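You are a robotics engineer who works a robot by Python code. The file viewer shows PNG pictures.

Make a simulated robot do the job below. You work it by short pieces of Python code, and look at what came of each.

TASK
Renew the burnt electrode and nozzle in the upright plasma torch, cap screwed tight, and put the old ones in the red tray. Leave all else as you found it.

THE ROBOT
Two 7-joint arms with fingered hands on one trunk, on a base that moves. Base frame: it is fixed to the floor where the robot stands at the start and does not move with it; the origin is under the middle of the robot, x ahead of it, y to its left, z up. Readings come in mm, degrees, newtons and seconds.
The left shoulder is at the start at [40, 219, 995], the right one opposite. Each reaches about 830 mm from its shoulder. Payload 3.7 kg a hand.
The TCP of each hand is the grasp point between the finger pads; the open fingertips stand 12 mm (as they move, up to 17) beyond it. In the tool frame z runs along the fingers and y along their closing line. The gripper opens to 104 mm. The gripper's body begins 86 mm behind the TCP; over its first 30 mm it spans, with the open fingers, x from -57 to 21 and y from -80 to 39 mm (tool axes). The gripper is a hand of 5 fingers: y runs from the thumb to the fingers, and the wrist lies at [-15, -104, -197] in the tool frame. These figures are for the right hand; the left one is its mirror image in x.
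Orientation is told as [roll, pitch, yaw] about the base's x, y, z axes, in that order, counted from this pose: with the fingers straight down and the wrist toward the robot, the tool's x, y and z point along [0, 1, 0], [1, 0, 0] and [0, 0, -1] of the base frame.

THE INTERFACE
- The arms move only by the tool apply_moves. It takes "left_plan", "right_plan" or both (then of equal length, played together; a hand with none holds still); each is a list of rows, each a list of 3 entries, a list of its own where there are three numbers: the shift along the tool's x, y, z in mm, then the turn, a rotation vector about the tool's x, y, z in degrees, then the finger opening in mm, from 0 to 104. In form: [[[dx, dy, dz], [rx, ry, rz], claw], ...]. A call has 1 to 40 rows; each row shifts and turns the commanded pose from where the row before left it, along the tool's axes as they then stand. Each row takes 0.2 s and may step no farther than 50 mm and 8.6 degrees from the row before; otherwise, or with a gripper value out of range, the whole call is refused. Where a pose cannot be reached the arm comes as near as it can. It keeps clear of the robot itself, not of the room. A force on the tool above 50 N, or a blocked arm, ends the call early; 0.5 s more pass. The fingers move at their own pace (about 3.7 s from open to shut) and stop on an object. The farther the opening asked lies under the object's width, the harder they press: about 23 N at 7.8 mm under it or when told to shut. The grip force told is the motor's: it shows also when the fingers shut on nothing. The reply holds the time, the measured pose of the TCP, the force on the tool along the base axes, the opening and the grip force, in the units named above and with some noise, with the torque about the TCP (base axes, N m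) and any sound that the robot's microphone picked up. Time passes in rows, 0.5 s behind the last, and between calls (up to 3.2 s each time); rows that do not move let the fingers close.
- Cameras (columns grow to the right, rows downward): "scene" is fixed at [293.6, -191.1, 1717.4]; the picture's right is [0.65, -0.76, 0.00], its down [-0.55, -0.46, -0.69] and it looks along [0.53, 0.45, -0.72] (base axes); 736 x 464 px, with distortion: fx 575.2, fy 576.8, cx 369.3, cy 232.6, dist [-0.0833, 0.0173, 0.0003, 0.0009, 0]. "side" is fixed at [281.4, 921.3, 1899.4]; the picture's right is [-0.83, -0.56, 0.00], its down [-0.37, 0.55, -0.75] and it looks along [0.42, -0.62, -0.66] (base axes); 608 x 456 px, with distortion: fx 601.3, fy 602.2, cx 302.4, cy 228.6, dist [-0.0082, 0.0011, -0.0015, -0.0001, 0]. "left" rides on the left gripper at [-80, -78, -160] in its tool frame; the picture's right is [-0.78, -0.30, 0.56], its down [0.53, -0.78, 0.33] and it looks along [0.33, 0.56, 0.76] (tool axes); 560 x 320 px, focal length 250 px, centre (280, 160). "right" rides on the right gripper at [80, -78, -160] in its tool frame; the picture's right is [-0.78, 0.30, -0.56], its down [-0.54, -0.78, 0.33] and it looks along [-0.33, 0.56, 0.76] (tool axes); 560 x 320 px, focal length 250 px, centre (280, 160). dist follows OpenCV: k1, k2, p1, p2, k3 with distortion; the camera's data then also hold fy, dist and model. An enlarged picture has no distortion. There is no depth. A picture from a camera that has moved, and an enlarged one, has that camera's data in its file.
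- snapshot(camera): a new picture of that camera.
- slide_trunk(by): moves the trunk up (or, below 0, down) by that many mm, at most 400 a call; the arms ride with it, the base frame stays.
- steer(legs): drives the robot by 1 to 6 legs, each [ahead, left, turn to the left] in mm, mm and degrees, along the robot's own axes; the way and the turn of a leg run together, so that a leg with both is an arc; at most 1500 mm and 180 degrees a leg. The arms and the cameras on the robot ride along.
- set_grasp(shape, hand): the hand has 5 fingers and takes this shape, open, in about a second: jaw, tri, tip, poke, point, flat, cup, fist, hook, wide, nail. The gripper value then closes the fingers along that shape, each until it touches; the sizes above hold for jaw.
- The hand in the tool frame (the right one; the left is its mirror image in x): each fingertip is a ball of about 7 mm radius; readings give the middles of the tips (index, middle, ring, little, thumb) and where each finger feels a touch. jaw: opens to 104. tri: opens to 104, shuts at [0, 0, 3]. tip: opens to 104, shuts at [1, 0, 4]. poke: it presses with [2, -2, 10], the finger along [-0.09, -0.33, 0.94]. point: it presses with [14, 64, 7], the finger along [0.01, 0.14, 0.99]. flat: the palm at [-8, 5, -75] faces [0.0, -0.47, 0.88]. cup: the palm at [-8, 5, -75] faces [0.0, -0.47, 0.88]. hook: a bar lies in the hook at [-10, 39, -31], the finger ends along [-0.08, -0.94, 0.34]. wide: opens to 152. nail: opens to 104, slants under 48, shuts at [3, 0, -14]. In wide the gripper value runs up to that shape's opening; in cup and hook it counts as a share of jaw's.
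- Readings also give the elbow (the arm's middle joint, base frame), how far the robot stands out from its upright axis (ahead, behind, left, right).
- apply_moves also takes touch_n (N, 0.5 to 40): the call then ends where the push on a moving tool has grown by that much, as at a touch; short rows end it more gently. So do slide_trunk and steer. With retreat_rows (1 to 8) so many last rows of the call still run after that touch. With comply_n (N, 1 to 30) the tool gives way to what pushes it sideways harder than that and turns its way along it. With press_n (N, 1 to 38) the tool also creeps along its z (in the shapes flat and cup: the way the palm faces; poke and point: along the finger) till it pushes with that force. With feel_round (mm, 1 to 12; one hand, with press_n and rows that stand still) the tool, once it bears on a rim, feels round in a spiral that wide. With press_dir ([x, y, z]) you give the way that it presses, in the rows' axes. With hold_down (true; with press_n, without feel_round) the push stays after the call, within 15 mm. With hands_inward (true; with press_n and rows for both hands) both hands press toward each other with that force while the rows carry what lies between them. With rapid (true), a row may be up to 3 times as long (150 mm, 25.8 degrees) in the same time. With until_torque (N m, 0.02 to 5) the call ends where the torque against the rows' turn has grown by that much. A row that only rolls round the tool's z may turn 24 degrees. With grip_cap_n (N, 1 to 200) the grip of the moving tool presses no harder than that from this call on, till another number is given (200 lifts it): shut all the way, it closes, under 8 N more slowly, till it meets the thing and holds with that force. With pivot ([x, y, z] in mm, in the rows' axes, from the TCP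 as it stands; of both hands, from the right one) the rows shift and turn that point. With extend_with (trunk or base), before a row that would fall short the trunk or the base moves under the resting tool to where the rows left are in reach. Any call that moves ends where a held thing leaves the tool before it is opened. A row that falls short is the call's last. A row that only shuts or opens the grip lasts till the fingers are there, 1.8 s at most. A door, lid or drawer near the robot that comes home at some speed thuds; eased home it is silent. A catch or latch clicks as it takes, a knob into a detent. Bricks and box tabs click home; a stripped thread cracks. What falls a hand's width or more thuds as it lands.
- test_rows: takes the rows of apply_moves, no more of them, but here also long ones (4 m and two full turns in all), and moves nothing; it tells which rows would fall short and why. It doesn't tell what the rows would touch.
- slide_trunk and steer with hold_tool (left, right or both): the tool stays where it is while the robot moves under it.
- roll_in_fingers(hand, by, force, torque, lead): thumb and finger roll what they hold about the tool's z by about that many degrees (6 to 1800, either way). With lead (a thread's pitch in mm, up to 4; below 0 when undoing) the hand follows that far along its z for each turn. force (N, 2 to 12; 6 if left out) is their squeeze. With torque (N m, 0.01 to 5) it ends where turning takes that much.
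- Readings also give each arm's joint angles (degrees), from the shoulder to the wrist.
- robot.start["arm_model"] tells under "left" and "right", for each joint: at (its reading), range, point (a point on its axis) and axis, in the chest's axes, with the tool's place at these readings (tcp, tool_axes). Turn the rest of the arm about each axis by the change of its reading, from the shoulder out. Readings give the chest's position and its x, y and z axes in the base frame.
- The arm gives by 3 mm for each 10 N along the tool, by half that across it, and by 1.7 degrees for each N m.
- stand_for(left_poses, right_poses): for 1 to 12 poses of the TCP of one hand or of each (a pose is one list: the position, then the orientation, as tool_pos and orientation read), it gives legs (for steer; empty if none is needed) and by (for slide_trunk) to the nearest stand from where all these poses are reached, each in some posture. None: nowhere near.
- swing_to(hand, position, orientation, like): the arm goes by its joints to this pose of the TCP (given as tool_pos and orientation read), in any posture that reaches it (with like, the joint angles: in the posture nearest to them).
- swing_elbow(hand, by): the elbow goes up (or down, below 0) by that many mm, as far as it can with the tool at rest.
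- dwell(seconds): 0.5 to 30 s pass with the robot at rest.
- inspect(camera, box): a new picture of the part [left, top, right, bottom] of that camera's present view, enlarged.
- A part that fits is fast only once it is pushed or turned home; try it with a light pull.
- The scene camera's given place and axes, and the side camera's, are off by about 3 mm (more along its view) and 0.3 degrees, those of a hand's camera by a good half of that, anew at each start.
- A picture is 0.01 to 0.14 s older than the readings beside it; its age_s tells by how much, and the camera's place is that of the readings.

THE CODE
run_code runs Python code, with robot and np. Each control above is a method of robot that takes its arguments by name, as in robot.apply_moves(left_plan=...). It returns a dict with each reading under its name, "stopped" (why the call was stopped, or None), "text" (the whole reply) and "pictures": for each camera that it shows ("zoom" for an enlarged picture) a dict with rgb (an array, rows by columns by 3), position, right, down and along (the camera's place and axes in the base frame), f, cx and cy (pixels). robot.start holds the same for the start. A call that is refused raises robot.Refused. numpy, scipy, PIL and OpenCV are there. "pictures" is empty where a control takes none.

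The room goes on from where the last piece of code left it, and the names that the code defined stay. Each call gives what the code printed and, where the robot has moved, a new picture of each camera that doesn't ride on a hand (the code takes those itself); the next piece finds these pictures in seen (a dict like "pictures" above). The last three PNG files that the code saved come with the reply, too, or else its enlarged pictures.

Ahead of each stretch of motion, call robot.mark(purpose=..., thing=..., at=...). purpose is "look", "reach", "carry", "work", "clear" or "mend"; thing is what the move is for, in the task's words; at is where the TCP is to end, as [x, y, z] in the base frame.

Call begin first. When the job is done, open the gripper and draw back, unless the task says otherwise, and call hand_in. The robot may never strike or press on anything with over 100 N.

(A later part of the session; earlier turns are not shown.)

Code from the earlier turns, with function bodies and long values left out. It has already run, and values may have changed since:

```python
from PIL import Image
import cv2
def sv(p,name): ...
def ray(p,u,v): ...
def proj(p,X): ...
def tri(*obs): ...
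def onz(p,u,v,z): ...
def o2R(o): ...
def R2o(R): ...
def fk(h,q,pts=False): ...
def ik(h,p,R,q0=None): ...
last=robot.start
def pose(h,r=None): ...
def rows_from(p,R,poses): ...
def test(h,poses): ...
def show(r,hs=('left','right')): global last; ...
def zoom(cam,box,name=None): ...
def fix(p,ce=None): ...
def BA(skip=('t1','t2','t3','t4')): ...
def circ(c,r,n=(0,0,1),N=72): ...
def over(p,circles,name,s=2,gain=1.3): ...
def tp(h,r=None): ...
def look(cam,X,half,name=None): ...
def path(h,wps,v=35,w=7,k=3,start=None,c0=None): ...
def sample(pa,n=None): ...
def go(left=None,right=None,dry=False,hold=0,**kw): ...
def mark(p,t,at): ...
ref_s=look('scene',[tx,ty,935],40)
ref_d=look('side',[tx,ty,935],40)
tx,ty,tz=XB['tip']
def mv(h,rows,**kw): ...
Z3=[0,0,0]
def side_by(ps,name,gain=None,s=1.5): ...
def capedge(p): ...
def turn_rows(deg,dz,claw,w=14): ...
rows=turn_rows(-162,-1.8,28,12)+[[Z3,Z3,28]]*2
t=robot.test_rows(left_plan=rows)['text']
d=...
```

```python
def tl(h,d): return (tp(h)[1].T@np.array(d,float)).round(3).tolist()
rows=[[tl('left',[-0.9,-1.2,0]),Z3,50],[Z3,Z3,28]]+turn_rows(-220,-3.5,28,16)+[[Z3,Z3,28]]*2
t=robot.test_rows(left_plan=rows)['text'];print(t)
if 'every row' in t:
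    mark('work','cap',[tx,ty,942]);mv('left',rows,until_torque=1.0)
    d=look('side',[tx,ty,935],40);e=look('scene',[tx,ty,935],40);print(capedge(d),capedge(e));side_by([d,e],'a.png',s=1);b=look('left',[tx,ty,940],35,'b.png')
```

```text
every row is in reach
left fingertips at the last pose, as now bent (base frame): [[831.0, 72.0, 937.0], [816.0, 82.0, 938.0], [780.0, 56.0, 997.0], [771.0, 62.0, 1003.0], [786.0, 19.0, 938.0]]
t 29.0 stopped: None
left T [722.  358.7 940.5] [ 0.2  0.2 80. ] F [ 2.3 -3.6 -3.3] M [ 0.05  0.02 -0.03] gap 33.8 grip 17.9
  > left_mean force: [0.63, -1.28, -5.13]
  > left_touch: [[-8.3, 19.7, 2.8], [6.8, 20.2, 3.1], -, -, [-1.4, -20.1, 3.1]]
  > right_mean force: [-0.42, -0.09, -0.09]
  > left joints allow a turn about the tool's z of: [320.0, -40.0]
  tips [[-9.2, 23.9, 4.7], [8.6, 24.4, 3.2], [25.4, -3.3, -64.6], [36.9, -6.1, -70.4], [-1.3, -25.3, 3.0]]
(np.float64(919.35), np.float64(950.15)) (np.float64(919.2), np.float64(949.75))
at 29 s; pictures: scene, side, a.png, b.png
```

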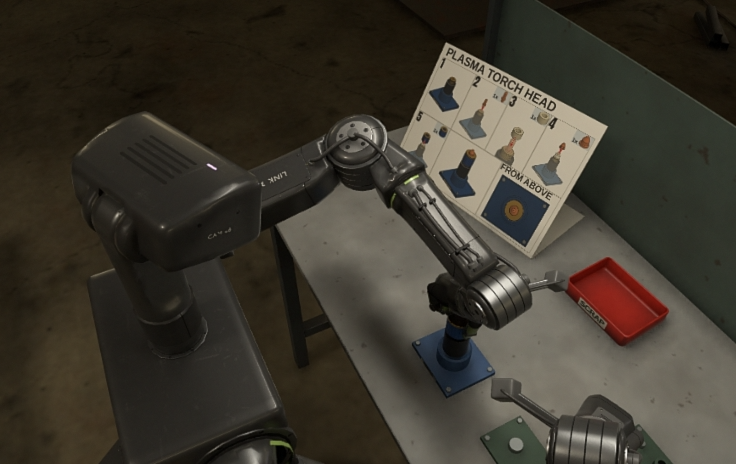

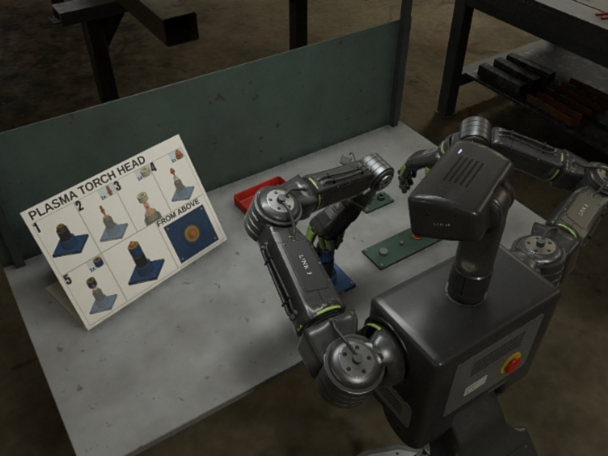

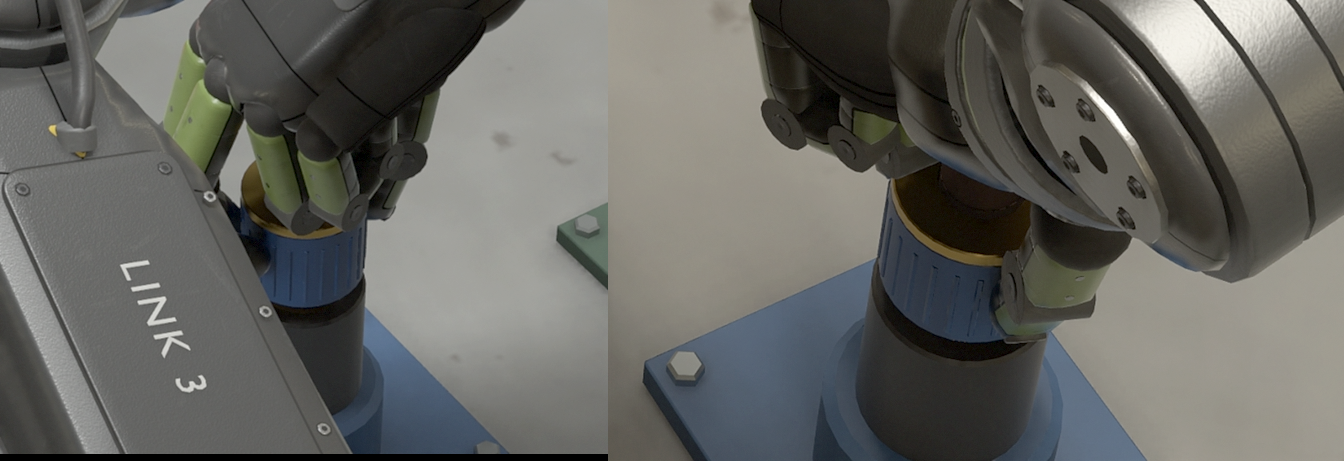

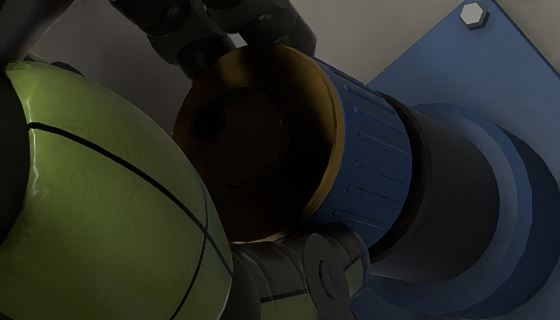

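```python
def undo_stroke():
    rows=[[Z3,Z3,54]]+turn_rows(220,2.6,54,20)+[[Z3,Z3,28]]+turn_rows(-220,-3.5,28,16)+[[Z3,Z3,28]]*3
    mark('work','cap',tp('left')[0]+[0,0,1]);r=mv('left',rows)
    d=look('side',[tx,ty,935],40);e=look('scene',[tx,ty,935],40);print(capedge(d),capedge(e));side_by([d,e],'a.png',s=1);b=look('left',[tx,ty,940],35,'b.png');return r
r=undo_stroke()
```

```text
t 37.9 stopped: None
left T [721.5 359.  940.6] [ 0.2 -0.2 79.6] F [ 1.1  0.3 -3.8] M [ 0.05 -0.01 -0.05] gap 33.6 grip 16.7
  > left_mean force: [1.15, 0.1, -3.59]
  > left_touch: [[-7.0, 20.3, 3.9], [6.1, 19.5, 4.0], -, -, [-0.9, -19.8, 2.9]]
  > right_mean force: [-0.32, -0.08, -0.22]
  > left joints allow a turn about the tool's z of: [310.0, -40.0]
  tips [[-9.2, 23.9, 4.7], [8.5, 24.0, 3.7], [25.2, -4.5, -66.0], [37.0, -5.3, -70.2], [-1.3, -25.3, 3.0]]
(np.float64(920.5), np.float64(951.15)) (np.float64(920.1), np.float64(950.5))
at 38 s; pictures: scene, side, a.png, b.png
```

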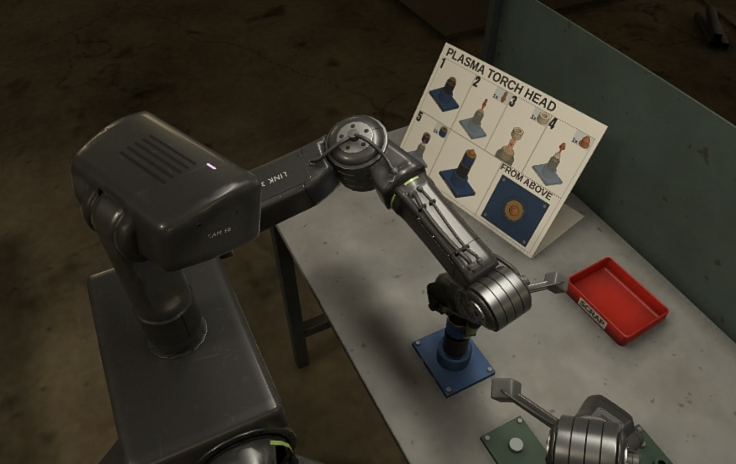

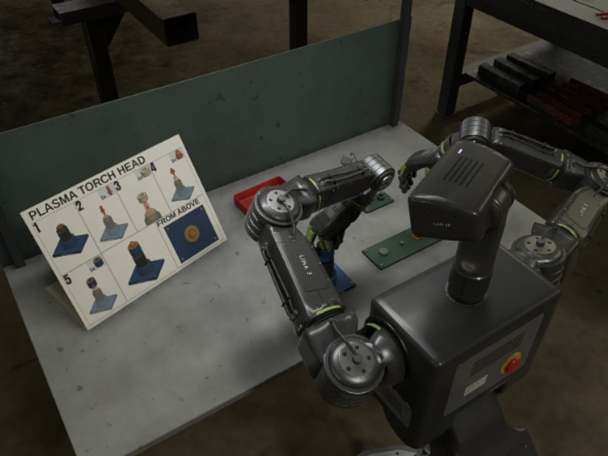

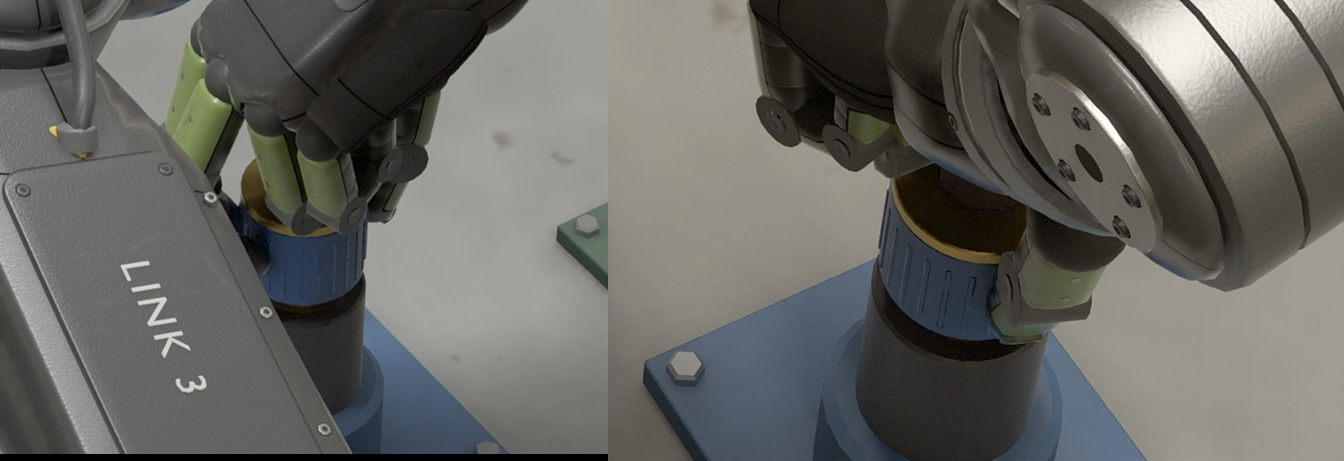

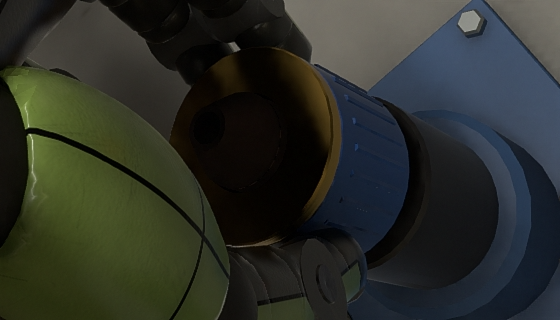

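```python
r=undo_stroke()
```

```text
t 46.4 stopped: None
left T [723.8 359.9 941.1] [ 0.  -0.2 79.8] F [ 3.6  0.2 -3.2] M [ 0.03 -0.02 -0.02] gap 31.9 grip 11.2
  > left_mean force: [3.44, -1.72, -3.05]
  > left_touch: [[-7.5, 17.9, 4.3], [7.8, 19.2, 4.9], -, -, [0.0, -20.9, 3.0]]
  > right_mean force: [0.2, -0.01, 0.09]
  > left joints allow a turn about the tool's z of: [310.0, -40.0]
  tips [[-9.7, 22.8, 4.3], [9.1, 23.1, 5.5], [25.2, -4.5, -66.0], [37.1, -5.3, -70.9], [-0.6, -26.2, 2.1]]
(np.float64(921.5), np.float64(951.9)) (np.float64(921.1), np.float64(951.5))
at 46 s; pictures: scene, side, a.png, b.png
```

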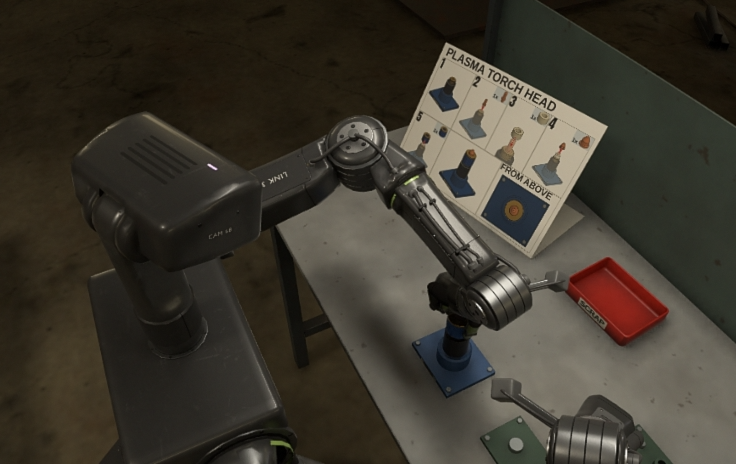

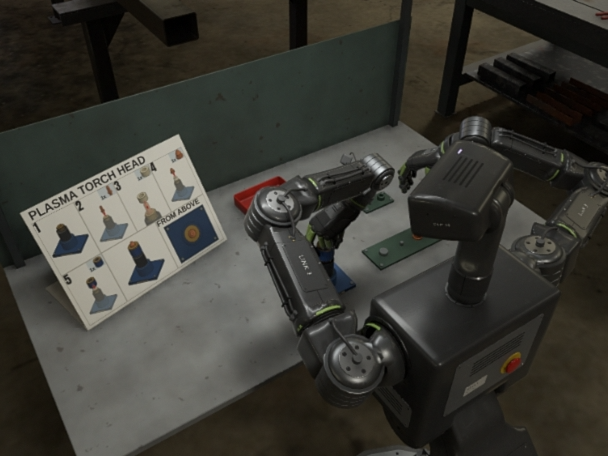

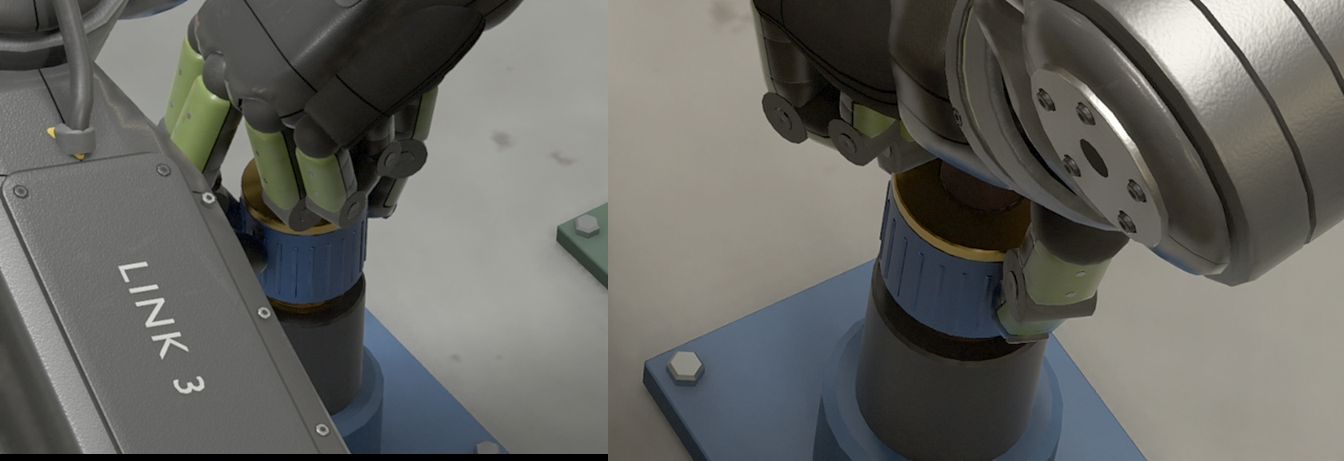

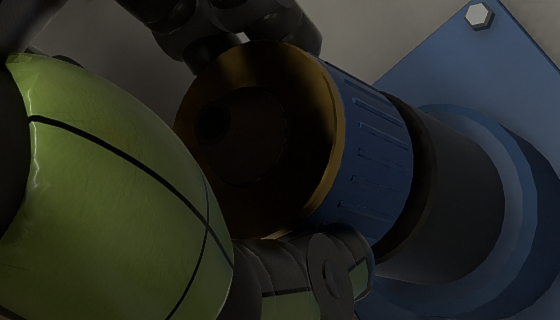

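```python
def undo_stroke(dz=2.2):
    rows=[[Z3,Z3,54]]+turn_rows(220,dz,54,20)+[[Z3,Z3,22]]+turn_rows(-220,-3.5,22,16)+[[Z3,Z3,22]]*3
    mark('work','cap',tp('left')[0]+[0,0,1]);r=mv('left',rows)
    d=look('side',[tx,ty,935],40);e=look('scene',[tx,ty,935],40);print(capedge(d),capedge(e));side_by([d,e],'a.png',s=1);b=look('left',[tx,ty,940],35,'b.png');return r
r=undo_stroke()
```

```text
t 55.7 stopped: None
left T [722.8 359.2 941.9] [ 0.1 -0.2 79.9] F [-0.4  1.6 -2.1] M [0.01 0.03 0.  ] gap 29.8 grip 21.9
  > left_mean force: [0.81, 2.47, -1.66]
  > left_touch: [[-7.1, 19.7, 3.9], [7.5, 18.9, 4.4], -, -, [-0.9, -20.8, 2.6]]
  > right_mean force: [-0.33, -0.02, -0.22]
  > left joints allow a turn about the tool's z of: [310.0, -40.0]
  tips [[-9.7, 22.8, 4.3], [8.5, 22.8, 4.8], [25.2, -4.5, -66.0], [36.3, -6.4, -69.7], [-0.9, -25.0, 2.7]]
(np.float64(922.55), np.float64(952.95)) (np.float64(922.05), np.float64(952.45))
at 56 s; pictures: scene, side, a.png, b.png
```

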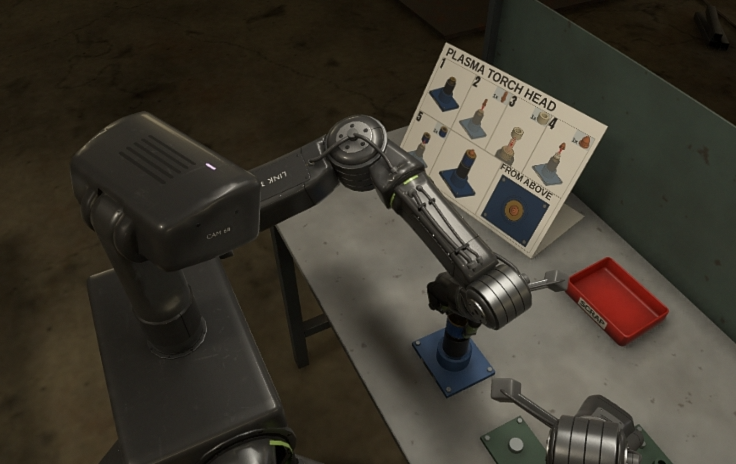

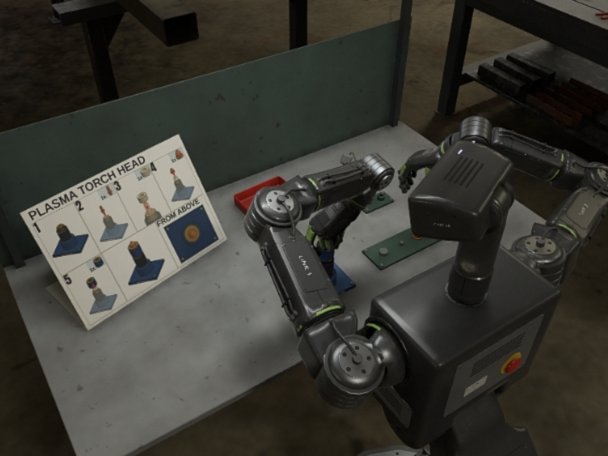

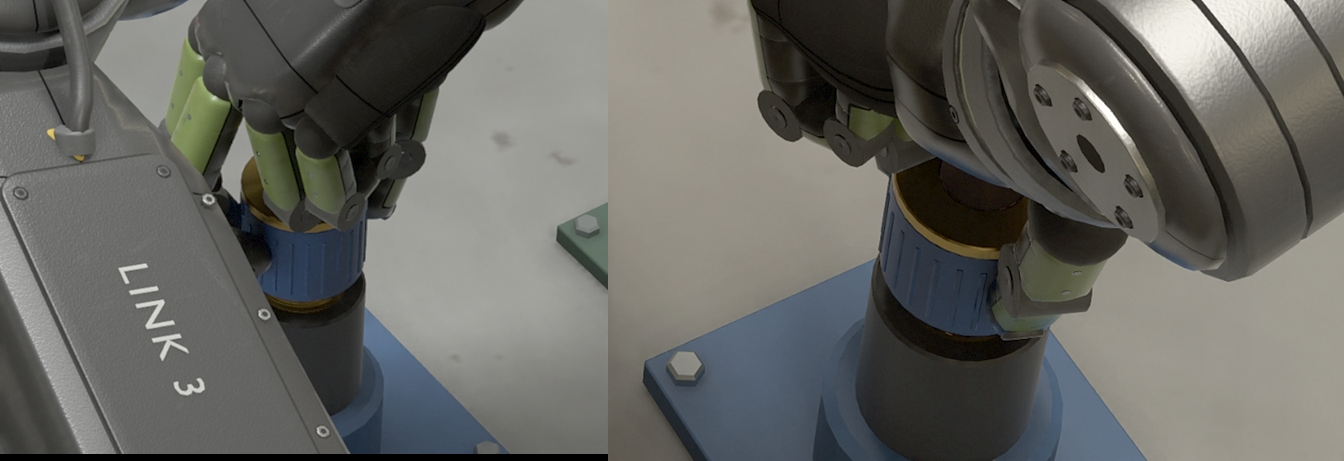

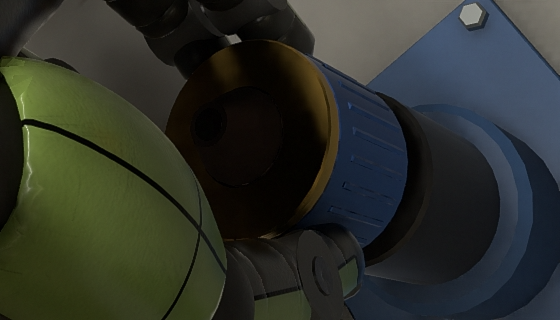

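```python
mark('work','cap',[tx,ty,947])
r=mv('left',[[[0,0,-1],Z3,22]]*5+[[Z3,Z3,22]]*2,touch_n=5)
d=look('side',[tx,ty,935],40);e=look('scene',[tx,ty,935],40);print(capedge(d),capedge(e));side_by([d,e],'a.png',s=1)
```

```text
t 57.0 stopped: stopped in row 4 (left hand): the force on the tool changed by as much as was asked; the commanded pose now lies on the row's line, as far along as the tool got
left T [722.8 359.3 941.7] [ 0.  -0.2 79.9] F [ 2.1  1.8 -0.1] M [ 0.04 -0.01 -0.03] gap 29.5 grip 23.0
  > left_touch: [[-7.4, 19.0, 3.9], [7.5, 19.3, 4.0], -, -, [-0.9, -21.9, 2.9]]
  > left joints allow a turn about the tool's z of: [310.0, -40.0]
  > stopped in row 4 (left hand): the force on the tool changed by as much as was asked; the commanded pose now lies on the row's line, as far along as the tool got
  tips [[-9.7, 22.8, 4.3], [8.5, 22.8, 4.8], [25.2, -4.5, -66.0], [36.3, -6.4, -69.7], [-0.9, -25.0, 2.7]]
(np.float64(922.55), np.float64(952.9)) (np.float64(922.05), np.float64(952.4))
at 57 s; pictures: scene, side, a.png
```

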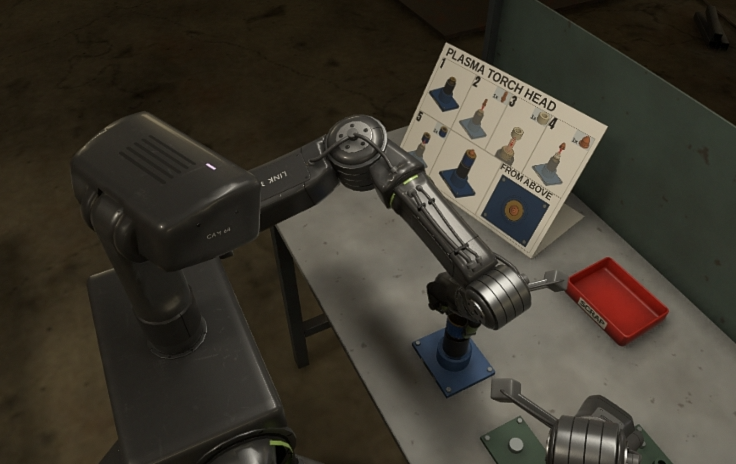

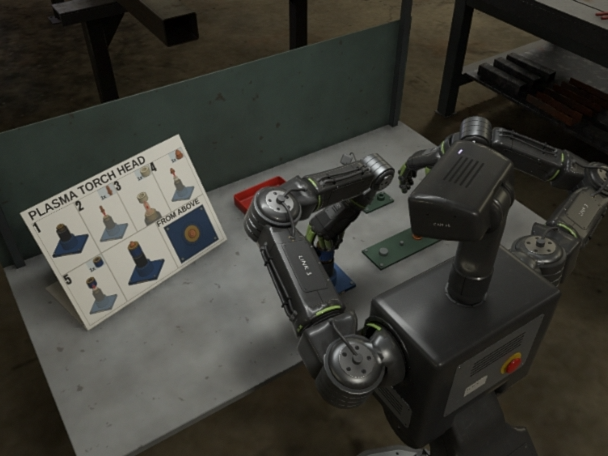

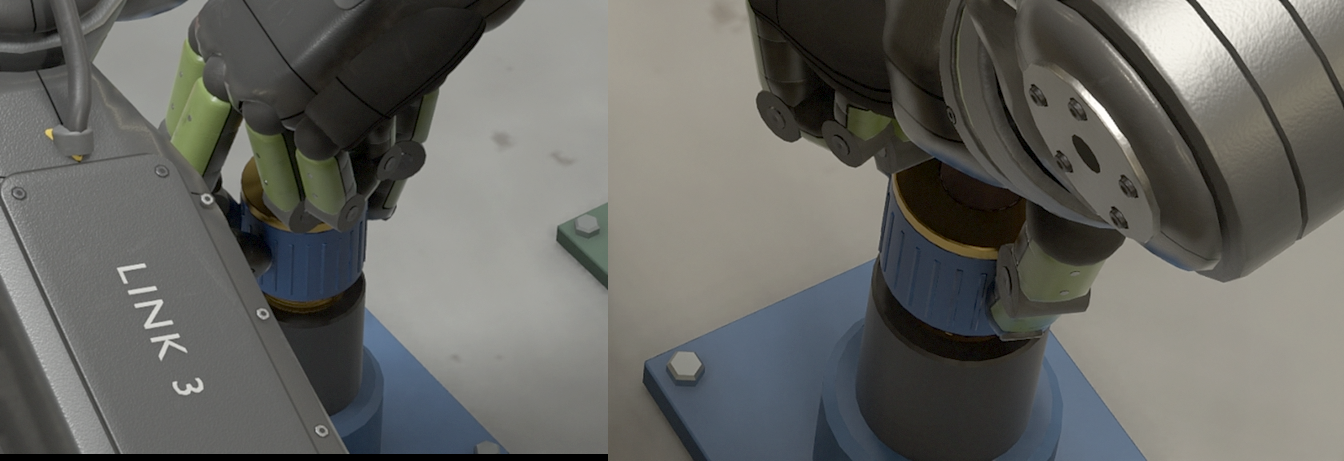

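```python
def undo_stroke(dz=3.4,up=4.5):
    rows=[[Z3,Z3,54]]+turn_rows(220,dz,54,20)+[[Z3,Z3,22]]+turn_rows(-220,-up,22,16)+[[Z3,Z3,22]]*3
    mark('work','cap',tp('left')[0]+[0,0,1]);r=mv('left',rows)
    d=look('side',[tx,ty,935],40);e=look('scene',[tx,ty,935],40);print(capedge(d),capedge(e));side_by([d,e],'a.png',s=1);return r
def capedge(p):
    q=fix(p);az=np.arctan2(q['position'][1]-ty,q['position'][0]-tx);zz=np.arange(905,965,0.05);im=np.asarray(p['rgb'],np.float32)
    prof=0
    for da in np.radians(np.arange(-20,21,2)):
        X=np.c_[np.full_like(zz,tx+21*np.cos(az+da)),np.full_like(zz,ty+21*np.sin(az+da)),zz];uv=(proj(q,X)-0.5).astype(np.float32)
        prof=prof+cv2.remap(im,uv[:,0][None],uv[:,1][None],cv2.INTER_LINEAR)[0]
    b=prof[:,2]-prof[:,0];lo=np.median(b[(zz>930)&(zz<936)])/2
    return round(float(zz[np.argmax(b>lo)]),2)
r=undo_stroke(0)
```

```text
t 65.7 stopped: None
left T [722.6 359.3 945.4] [ 0.2  0.  79.7] F [ 0.6  0.2 -0.3] M [-0.    0.01  0.01] gap 29.9 grip 22.2
  > left_mean force: [0.16, 0.0, -0.68]
  > left_touch: [[-8.1, 17.4, 4.5], [8.5, 18.4, 3.7], -, -, [-0.4, -21.4, 3.6]]
  > right_mean force: [0.15, -0.22, -0.09]
  > left joints allow a turn about the tool's z of: [310.0, -40.0]
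  tips [[-9.0, 22.2, 3.6], [8.5, 22.8, 4.8], [25.2, -4.5, -66.0], [37.0, -4.4, -70.6], [-0.3, -26.4, 3.1]]
925.0 923.15
at 66 s; pictures: scene, side, a.png
```

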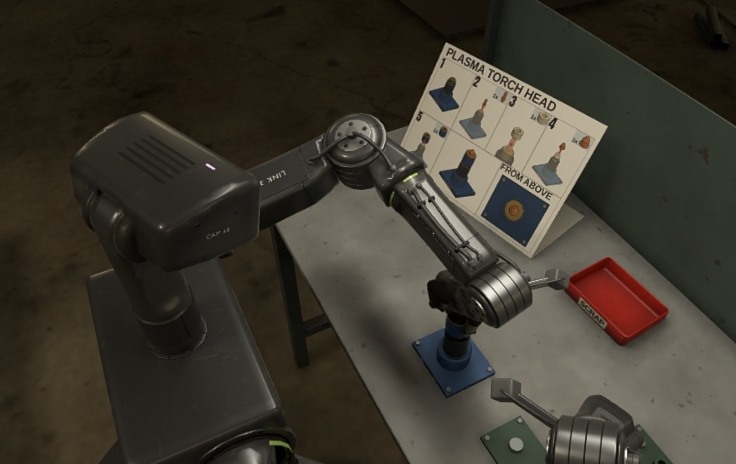

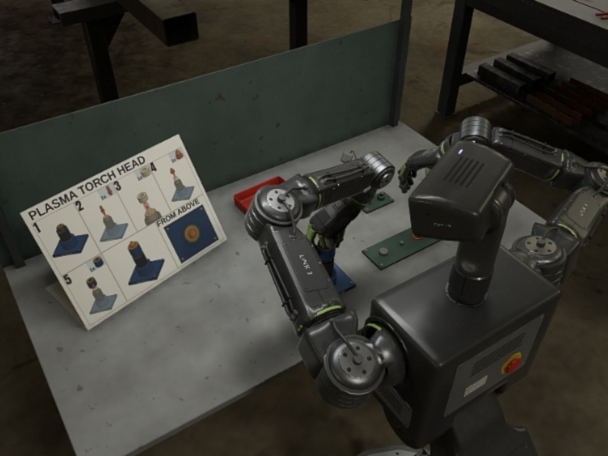

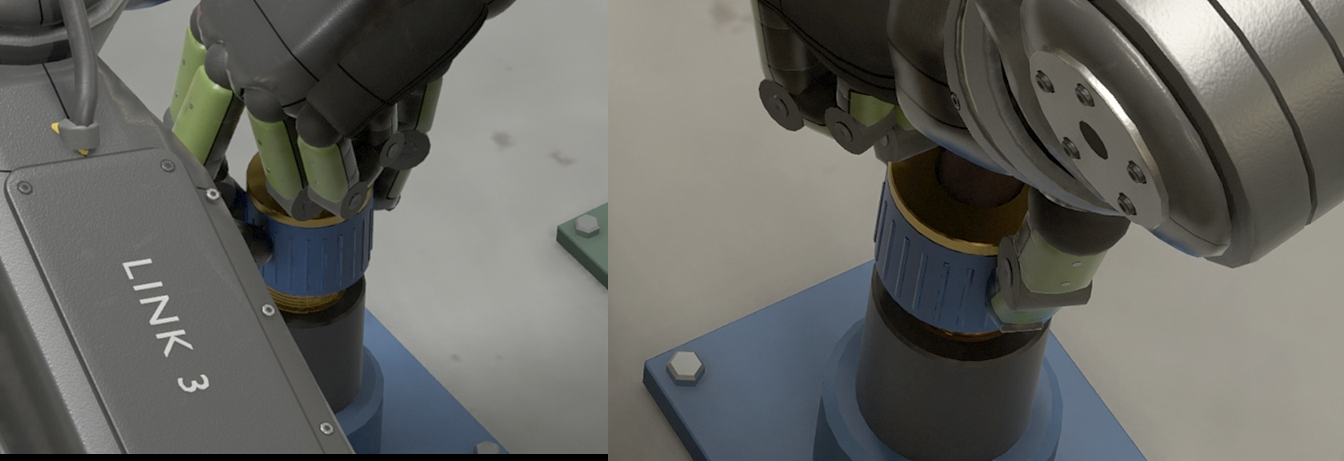

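```python
def over(p,circles,name,s=2,g=0.6):
    q=fix(p);im=cv2.resize((255*(np.asarray(p['rgb'],float)/255)**g).astype(np.uint8),None,fx=s,fy=s,interpolation=cv2.INTER_CUBIC)
    for c in circles:
        for uv in proj(q,circ(*c)): cv2.circle(im,(int(round((uv[0]*s-.5)*16)),int(round((uv[1]*s-.5)*16))),12,(0,255,0),-1,cv2.LINE_AA,4)
    Image.fromarray(im).save(name)
b=look('left',[tx,ty,945],32)
p,R=tp('left');c=p+R@[0,-2.3,0]
C=[([c[0],c[1],959],21),([c[0],c[1],925],21),([tx,ty,tz],4.5)]
over(b,C,'a.png',g=.45);over(d,C,'b.png');over(e,C,'c.png');capfree=(b,d,e,tp('left'))
```

```text
at 66 s; pictures: a.png, b.png, c.png
```

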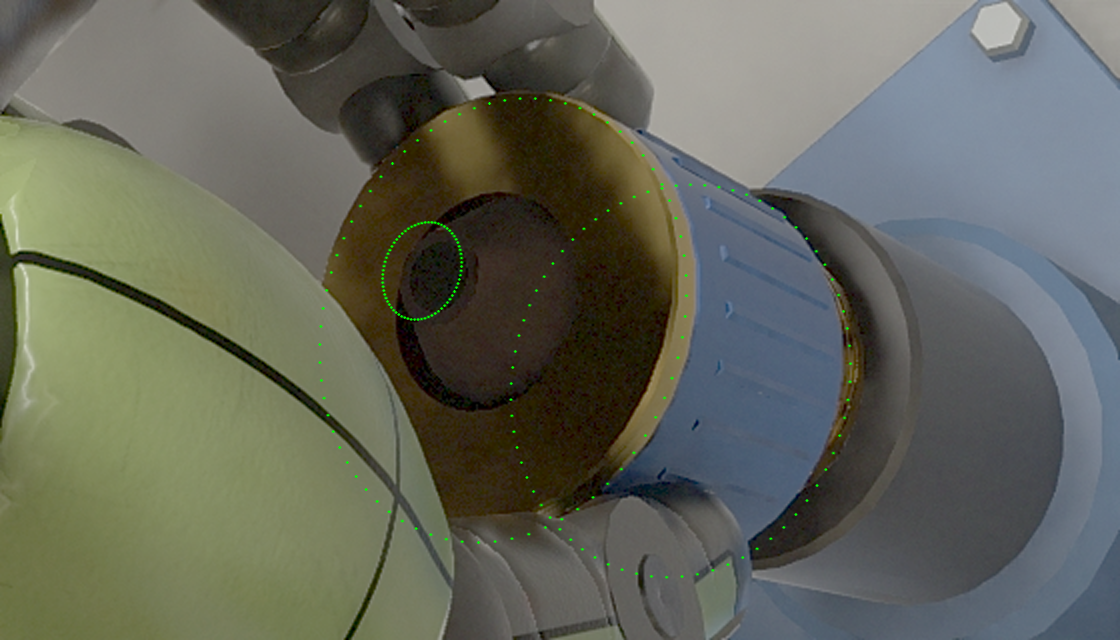

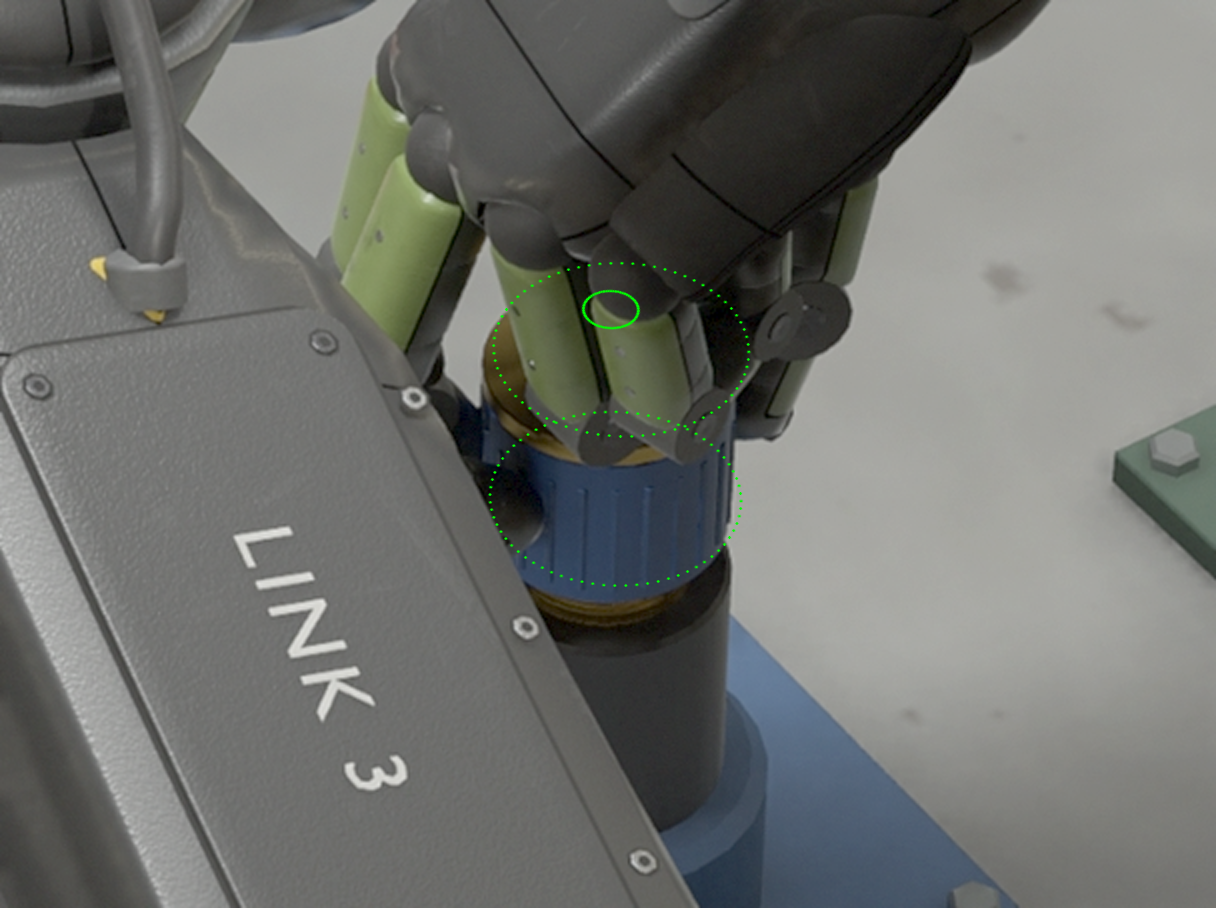

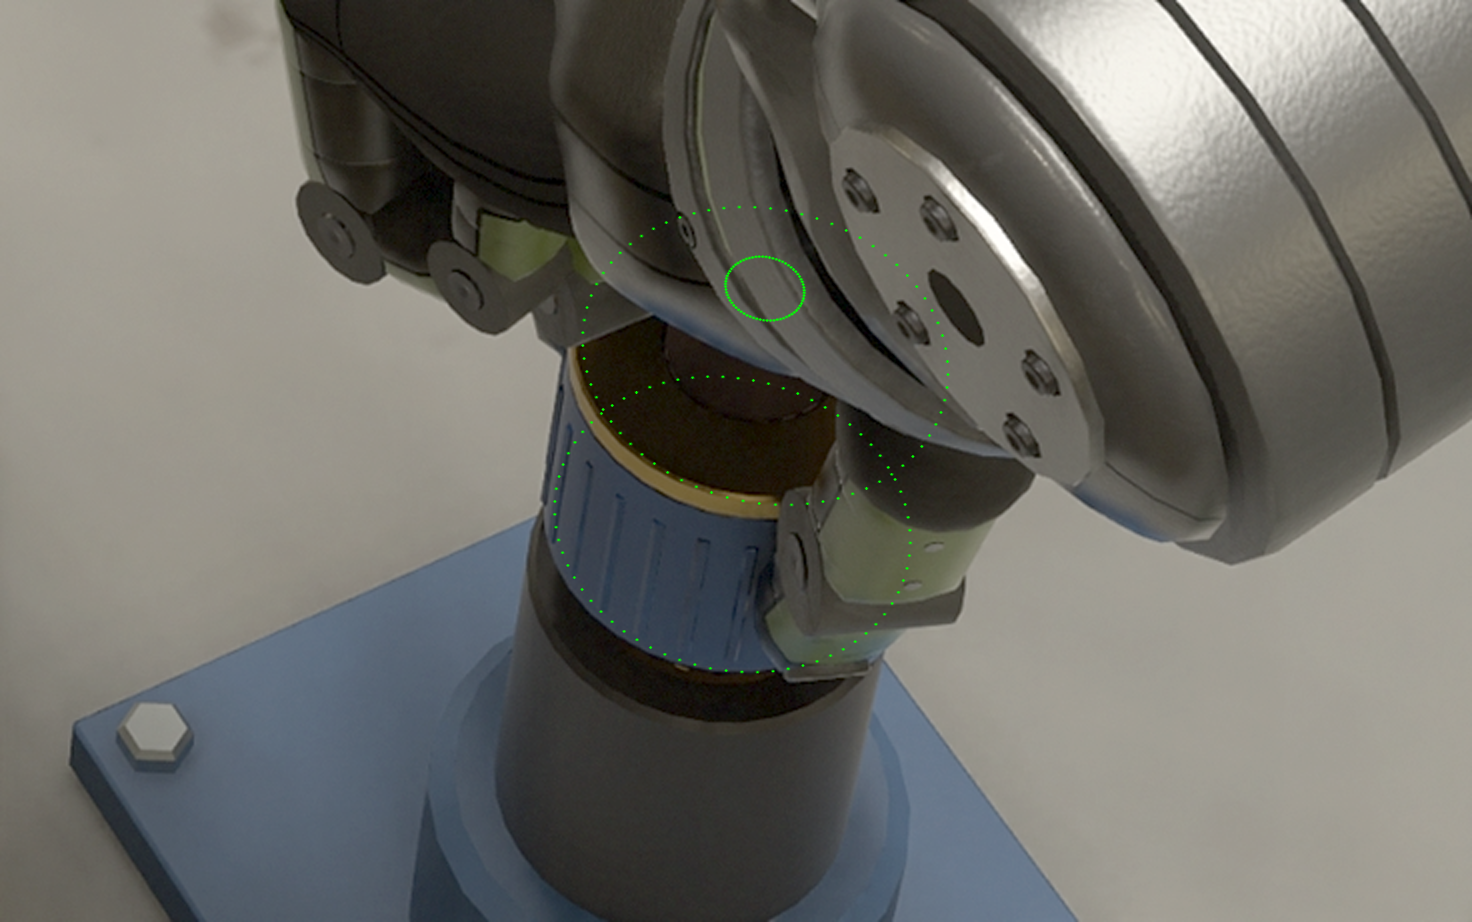

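```python
mark('carry','cap',[722.9,359.6,1005])
go(left=path('left',[([722.9,359.6,962],None,22,6),([722.9,359.6,1005],None,22,14)],k=2))
mark('reach','burnt nozzle',[tx,ty,958])
show(robot.set_grasp(shape='tri',hand='right'));print(last['right_fingertips'],last['left_fingertips'])
d=look('side',[tx,ty,965],50);e=look('scene',[tx,ty,965],50);side_by([d,e],'a.png',s=1.3);b=look('left',[tx,ty,985],45);side_by([b],'b.png');caplift=(b,d,e,tp('left'))
```

```text
t 67.6 stopped: None
left T [ 721.6  358.3 1004.8] [ 0.1 -0.  79.5] F [ 0.2 -0.1 -1. ] M [-0.02 -0.01  0.  ] gap 29.9 grip 22.1
  > left_touch: [[-7.7, 17.6, 4.3], [8.4, 18.5, 3.8], -, -, [0.4, -20.7, 3.1]]
  > left joints allow a turn about the tool's z of: [300.0, -40.0]
t 68.5 stopped: None
left T [ 722.1  358.6 1006.2] [ 0.1 -0.  79.5] F [-0.2  1.  -0.7] M [-0.03 -0.04 -0.01] gap 29.9 grip 23.1
right T [719.2  89.7 990. ] [ 0.1  0.1 19.9] F [ 0.8  0.4 -0.5] M [-0.01 -0.   -0.01] gap 94.6 grip 0.1
  > left_touch: [[-8.8, 19.3, 3.6], [7.9, 18.6, 3.9], -, -, [0.4, -21.1, 3.0]]
[[9.5, 58.4, 3.0], [-9.3, 58.1, 4.4], [-25.0, -6.5, -54.3], [-35.4, -8.6, -57.3], [0.4, -59.3, 1.1]] [[-9.0, 22.2, 3.6], [8.5, 22.8, 4.8], [25.2, -4.5, -66.0], [37.0, -4.4, -70.6], [-0.3, -26.4, 3.1]]
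at 70 s; pictures: scene, side, a.png, b.png
```

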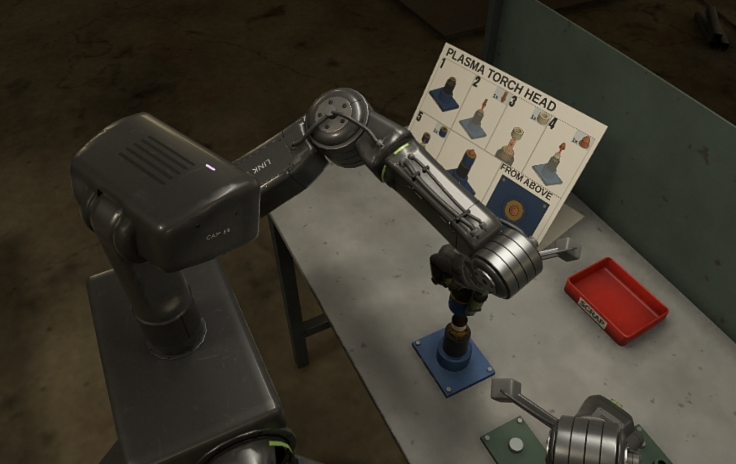

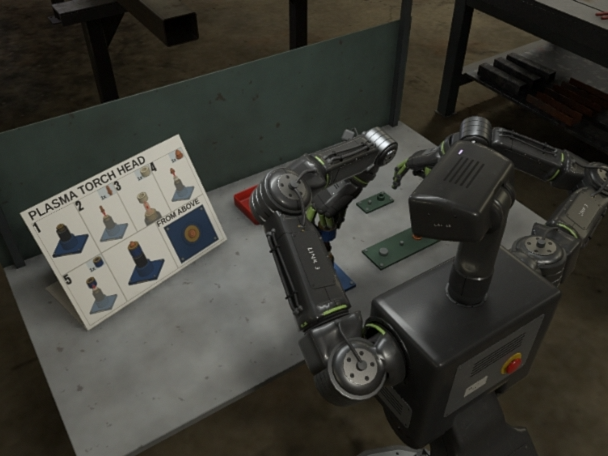

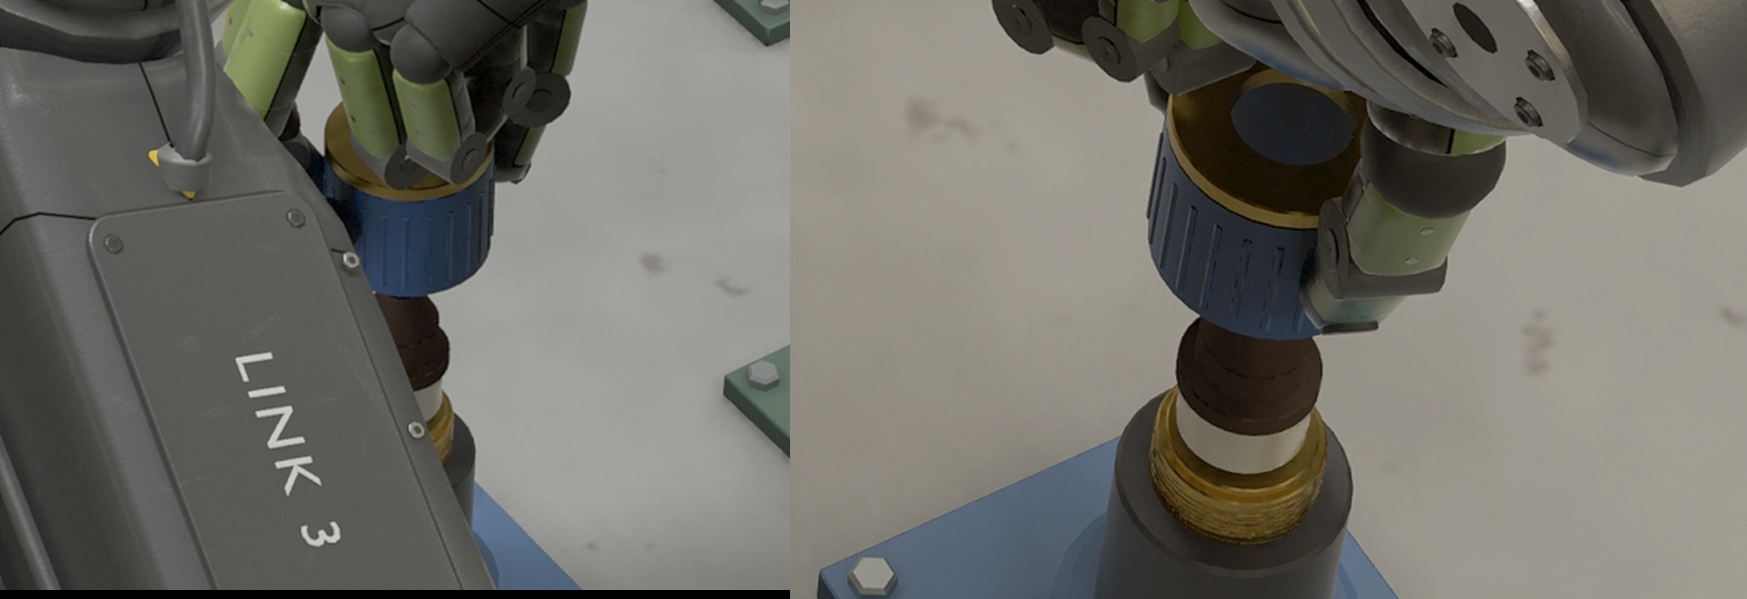

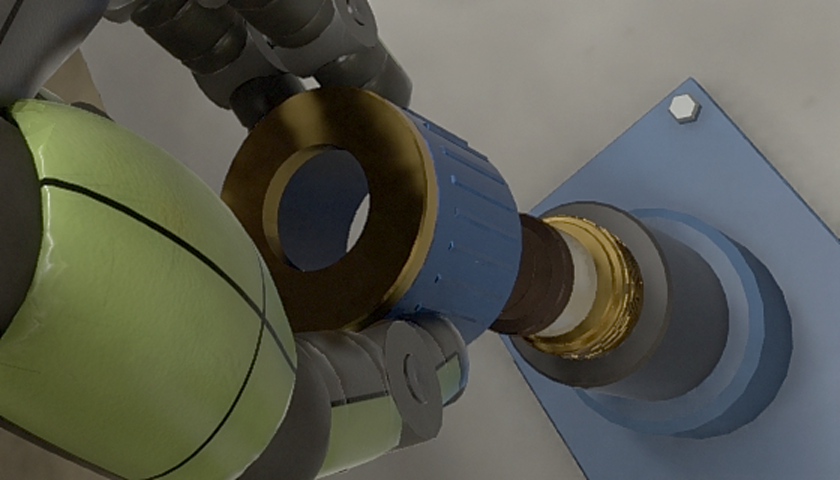

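```python
mark('reach','burnt nozzle',[tx,ty,1000])
L=path('left',[([790,520,1015],[0,0,-30],22),([835,570,980],[0,-10,-100],22)],w=7.8)
Rr=path('right',[([720,130,1005],[0,0,17],40,3.2),([tx,ty-15,1010],[0,0,5],40,22),([tx,ty,1000],[0,0,5],40,10)])
go(left=L,right=Rr,hold=1)
print(last['right_fingertips'],last['left_elbow'],last['right_elbow'])
def views(X,half=35,cams=('right','left','side','scene')):
    return {c:look(c,X,half) for c in cams}
def grid(V,C,name,g=0.6,s=1.5):
    ims=[]
    for c,p in V.items():
        if p is None: continue
        q=fix(p);k=s*560/p['rgb'].shape[1];im=cv2.resize((255*(np.asarray(p['rgb'],float)/255)**g).astype(np.uint8),None,fx=k,fy=k,interpolation=cv2.INTER_CUBIC)
        for cc in C:
            for uv in proj(q,circ(*cc,N=48)): cv2.circle(im,(int(round((uv[0]*k-.5)*16)),int(round((uv[1]*k-.5)*16))),10,(0,255,0),-1,cv2.LINE_AA,4)
        ims.append(im)
    if len(ims)%2: ims.append(np.zeros_like(ims[0]))
    rows=[]
    for i in range(0,len(ims),2):
        H=max(ims[i].shape[0],ims[i+1].shape[0]);rows.append(np.hstack([np.pad(m,((0,H-m.shape[0]),(0,0),(0,0))) for m in ims[i:i+2]]))
    Image.fromarray(np.vstack(rows)).save(name)
V1=views([tx,ty,955],38)
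def NOZ(x,y,zb,n=(0,0,1)):
    n=np.array(n,float);b=np.array([x,y,zb]);return [(b,13,n),(b+4*n,13,n),(b+14*n,10,n),(b+26*n,4.5,n)]
grid(V1,NOZ(tx,ty,tz-26)+[([tx,ty,tz-41],12)],'a.png')
```

```text
t 77.1 stopped: None
left T [834.3 570.6 979.4] [ -0.2 -10.1 -99.7] F [-0.2 -0.3 -1. ] M [-0.02  0.   -0.04] gap 29.6 grip 23.0
right T [ 722.2  359.9 1001. ] [ 0.  -0.4  5.1] F [-0.6  0.3 -0.1] M [ 0.03 -0.01  0.01] gap 39.7 grip 0.1
  > left_touch: [[-7.1, 17.6, 3.2], [7.8, 18.6, 3.6], -, -, [-0.2, -20.9, 2.5]]
  > left joints allow a turn about the tool's z of: [30.0, -240.0]
  > right joints allow a turn about the tool's z of: [130.0, -220.0]
[[9.1, 27.5, 3.5], [-9.2, 27.2, 4.0], [-24.5, -7.0, -56.0], [-36.1, -7.3, -62.0], [0.3, -27.9, 3.1]] [845.1, 483.9, 1111.6] [599.9, -205.1, 1141.5]
at 77 s; pictures: scene, side, a.png
```

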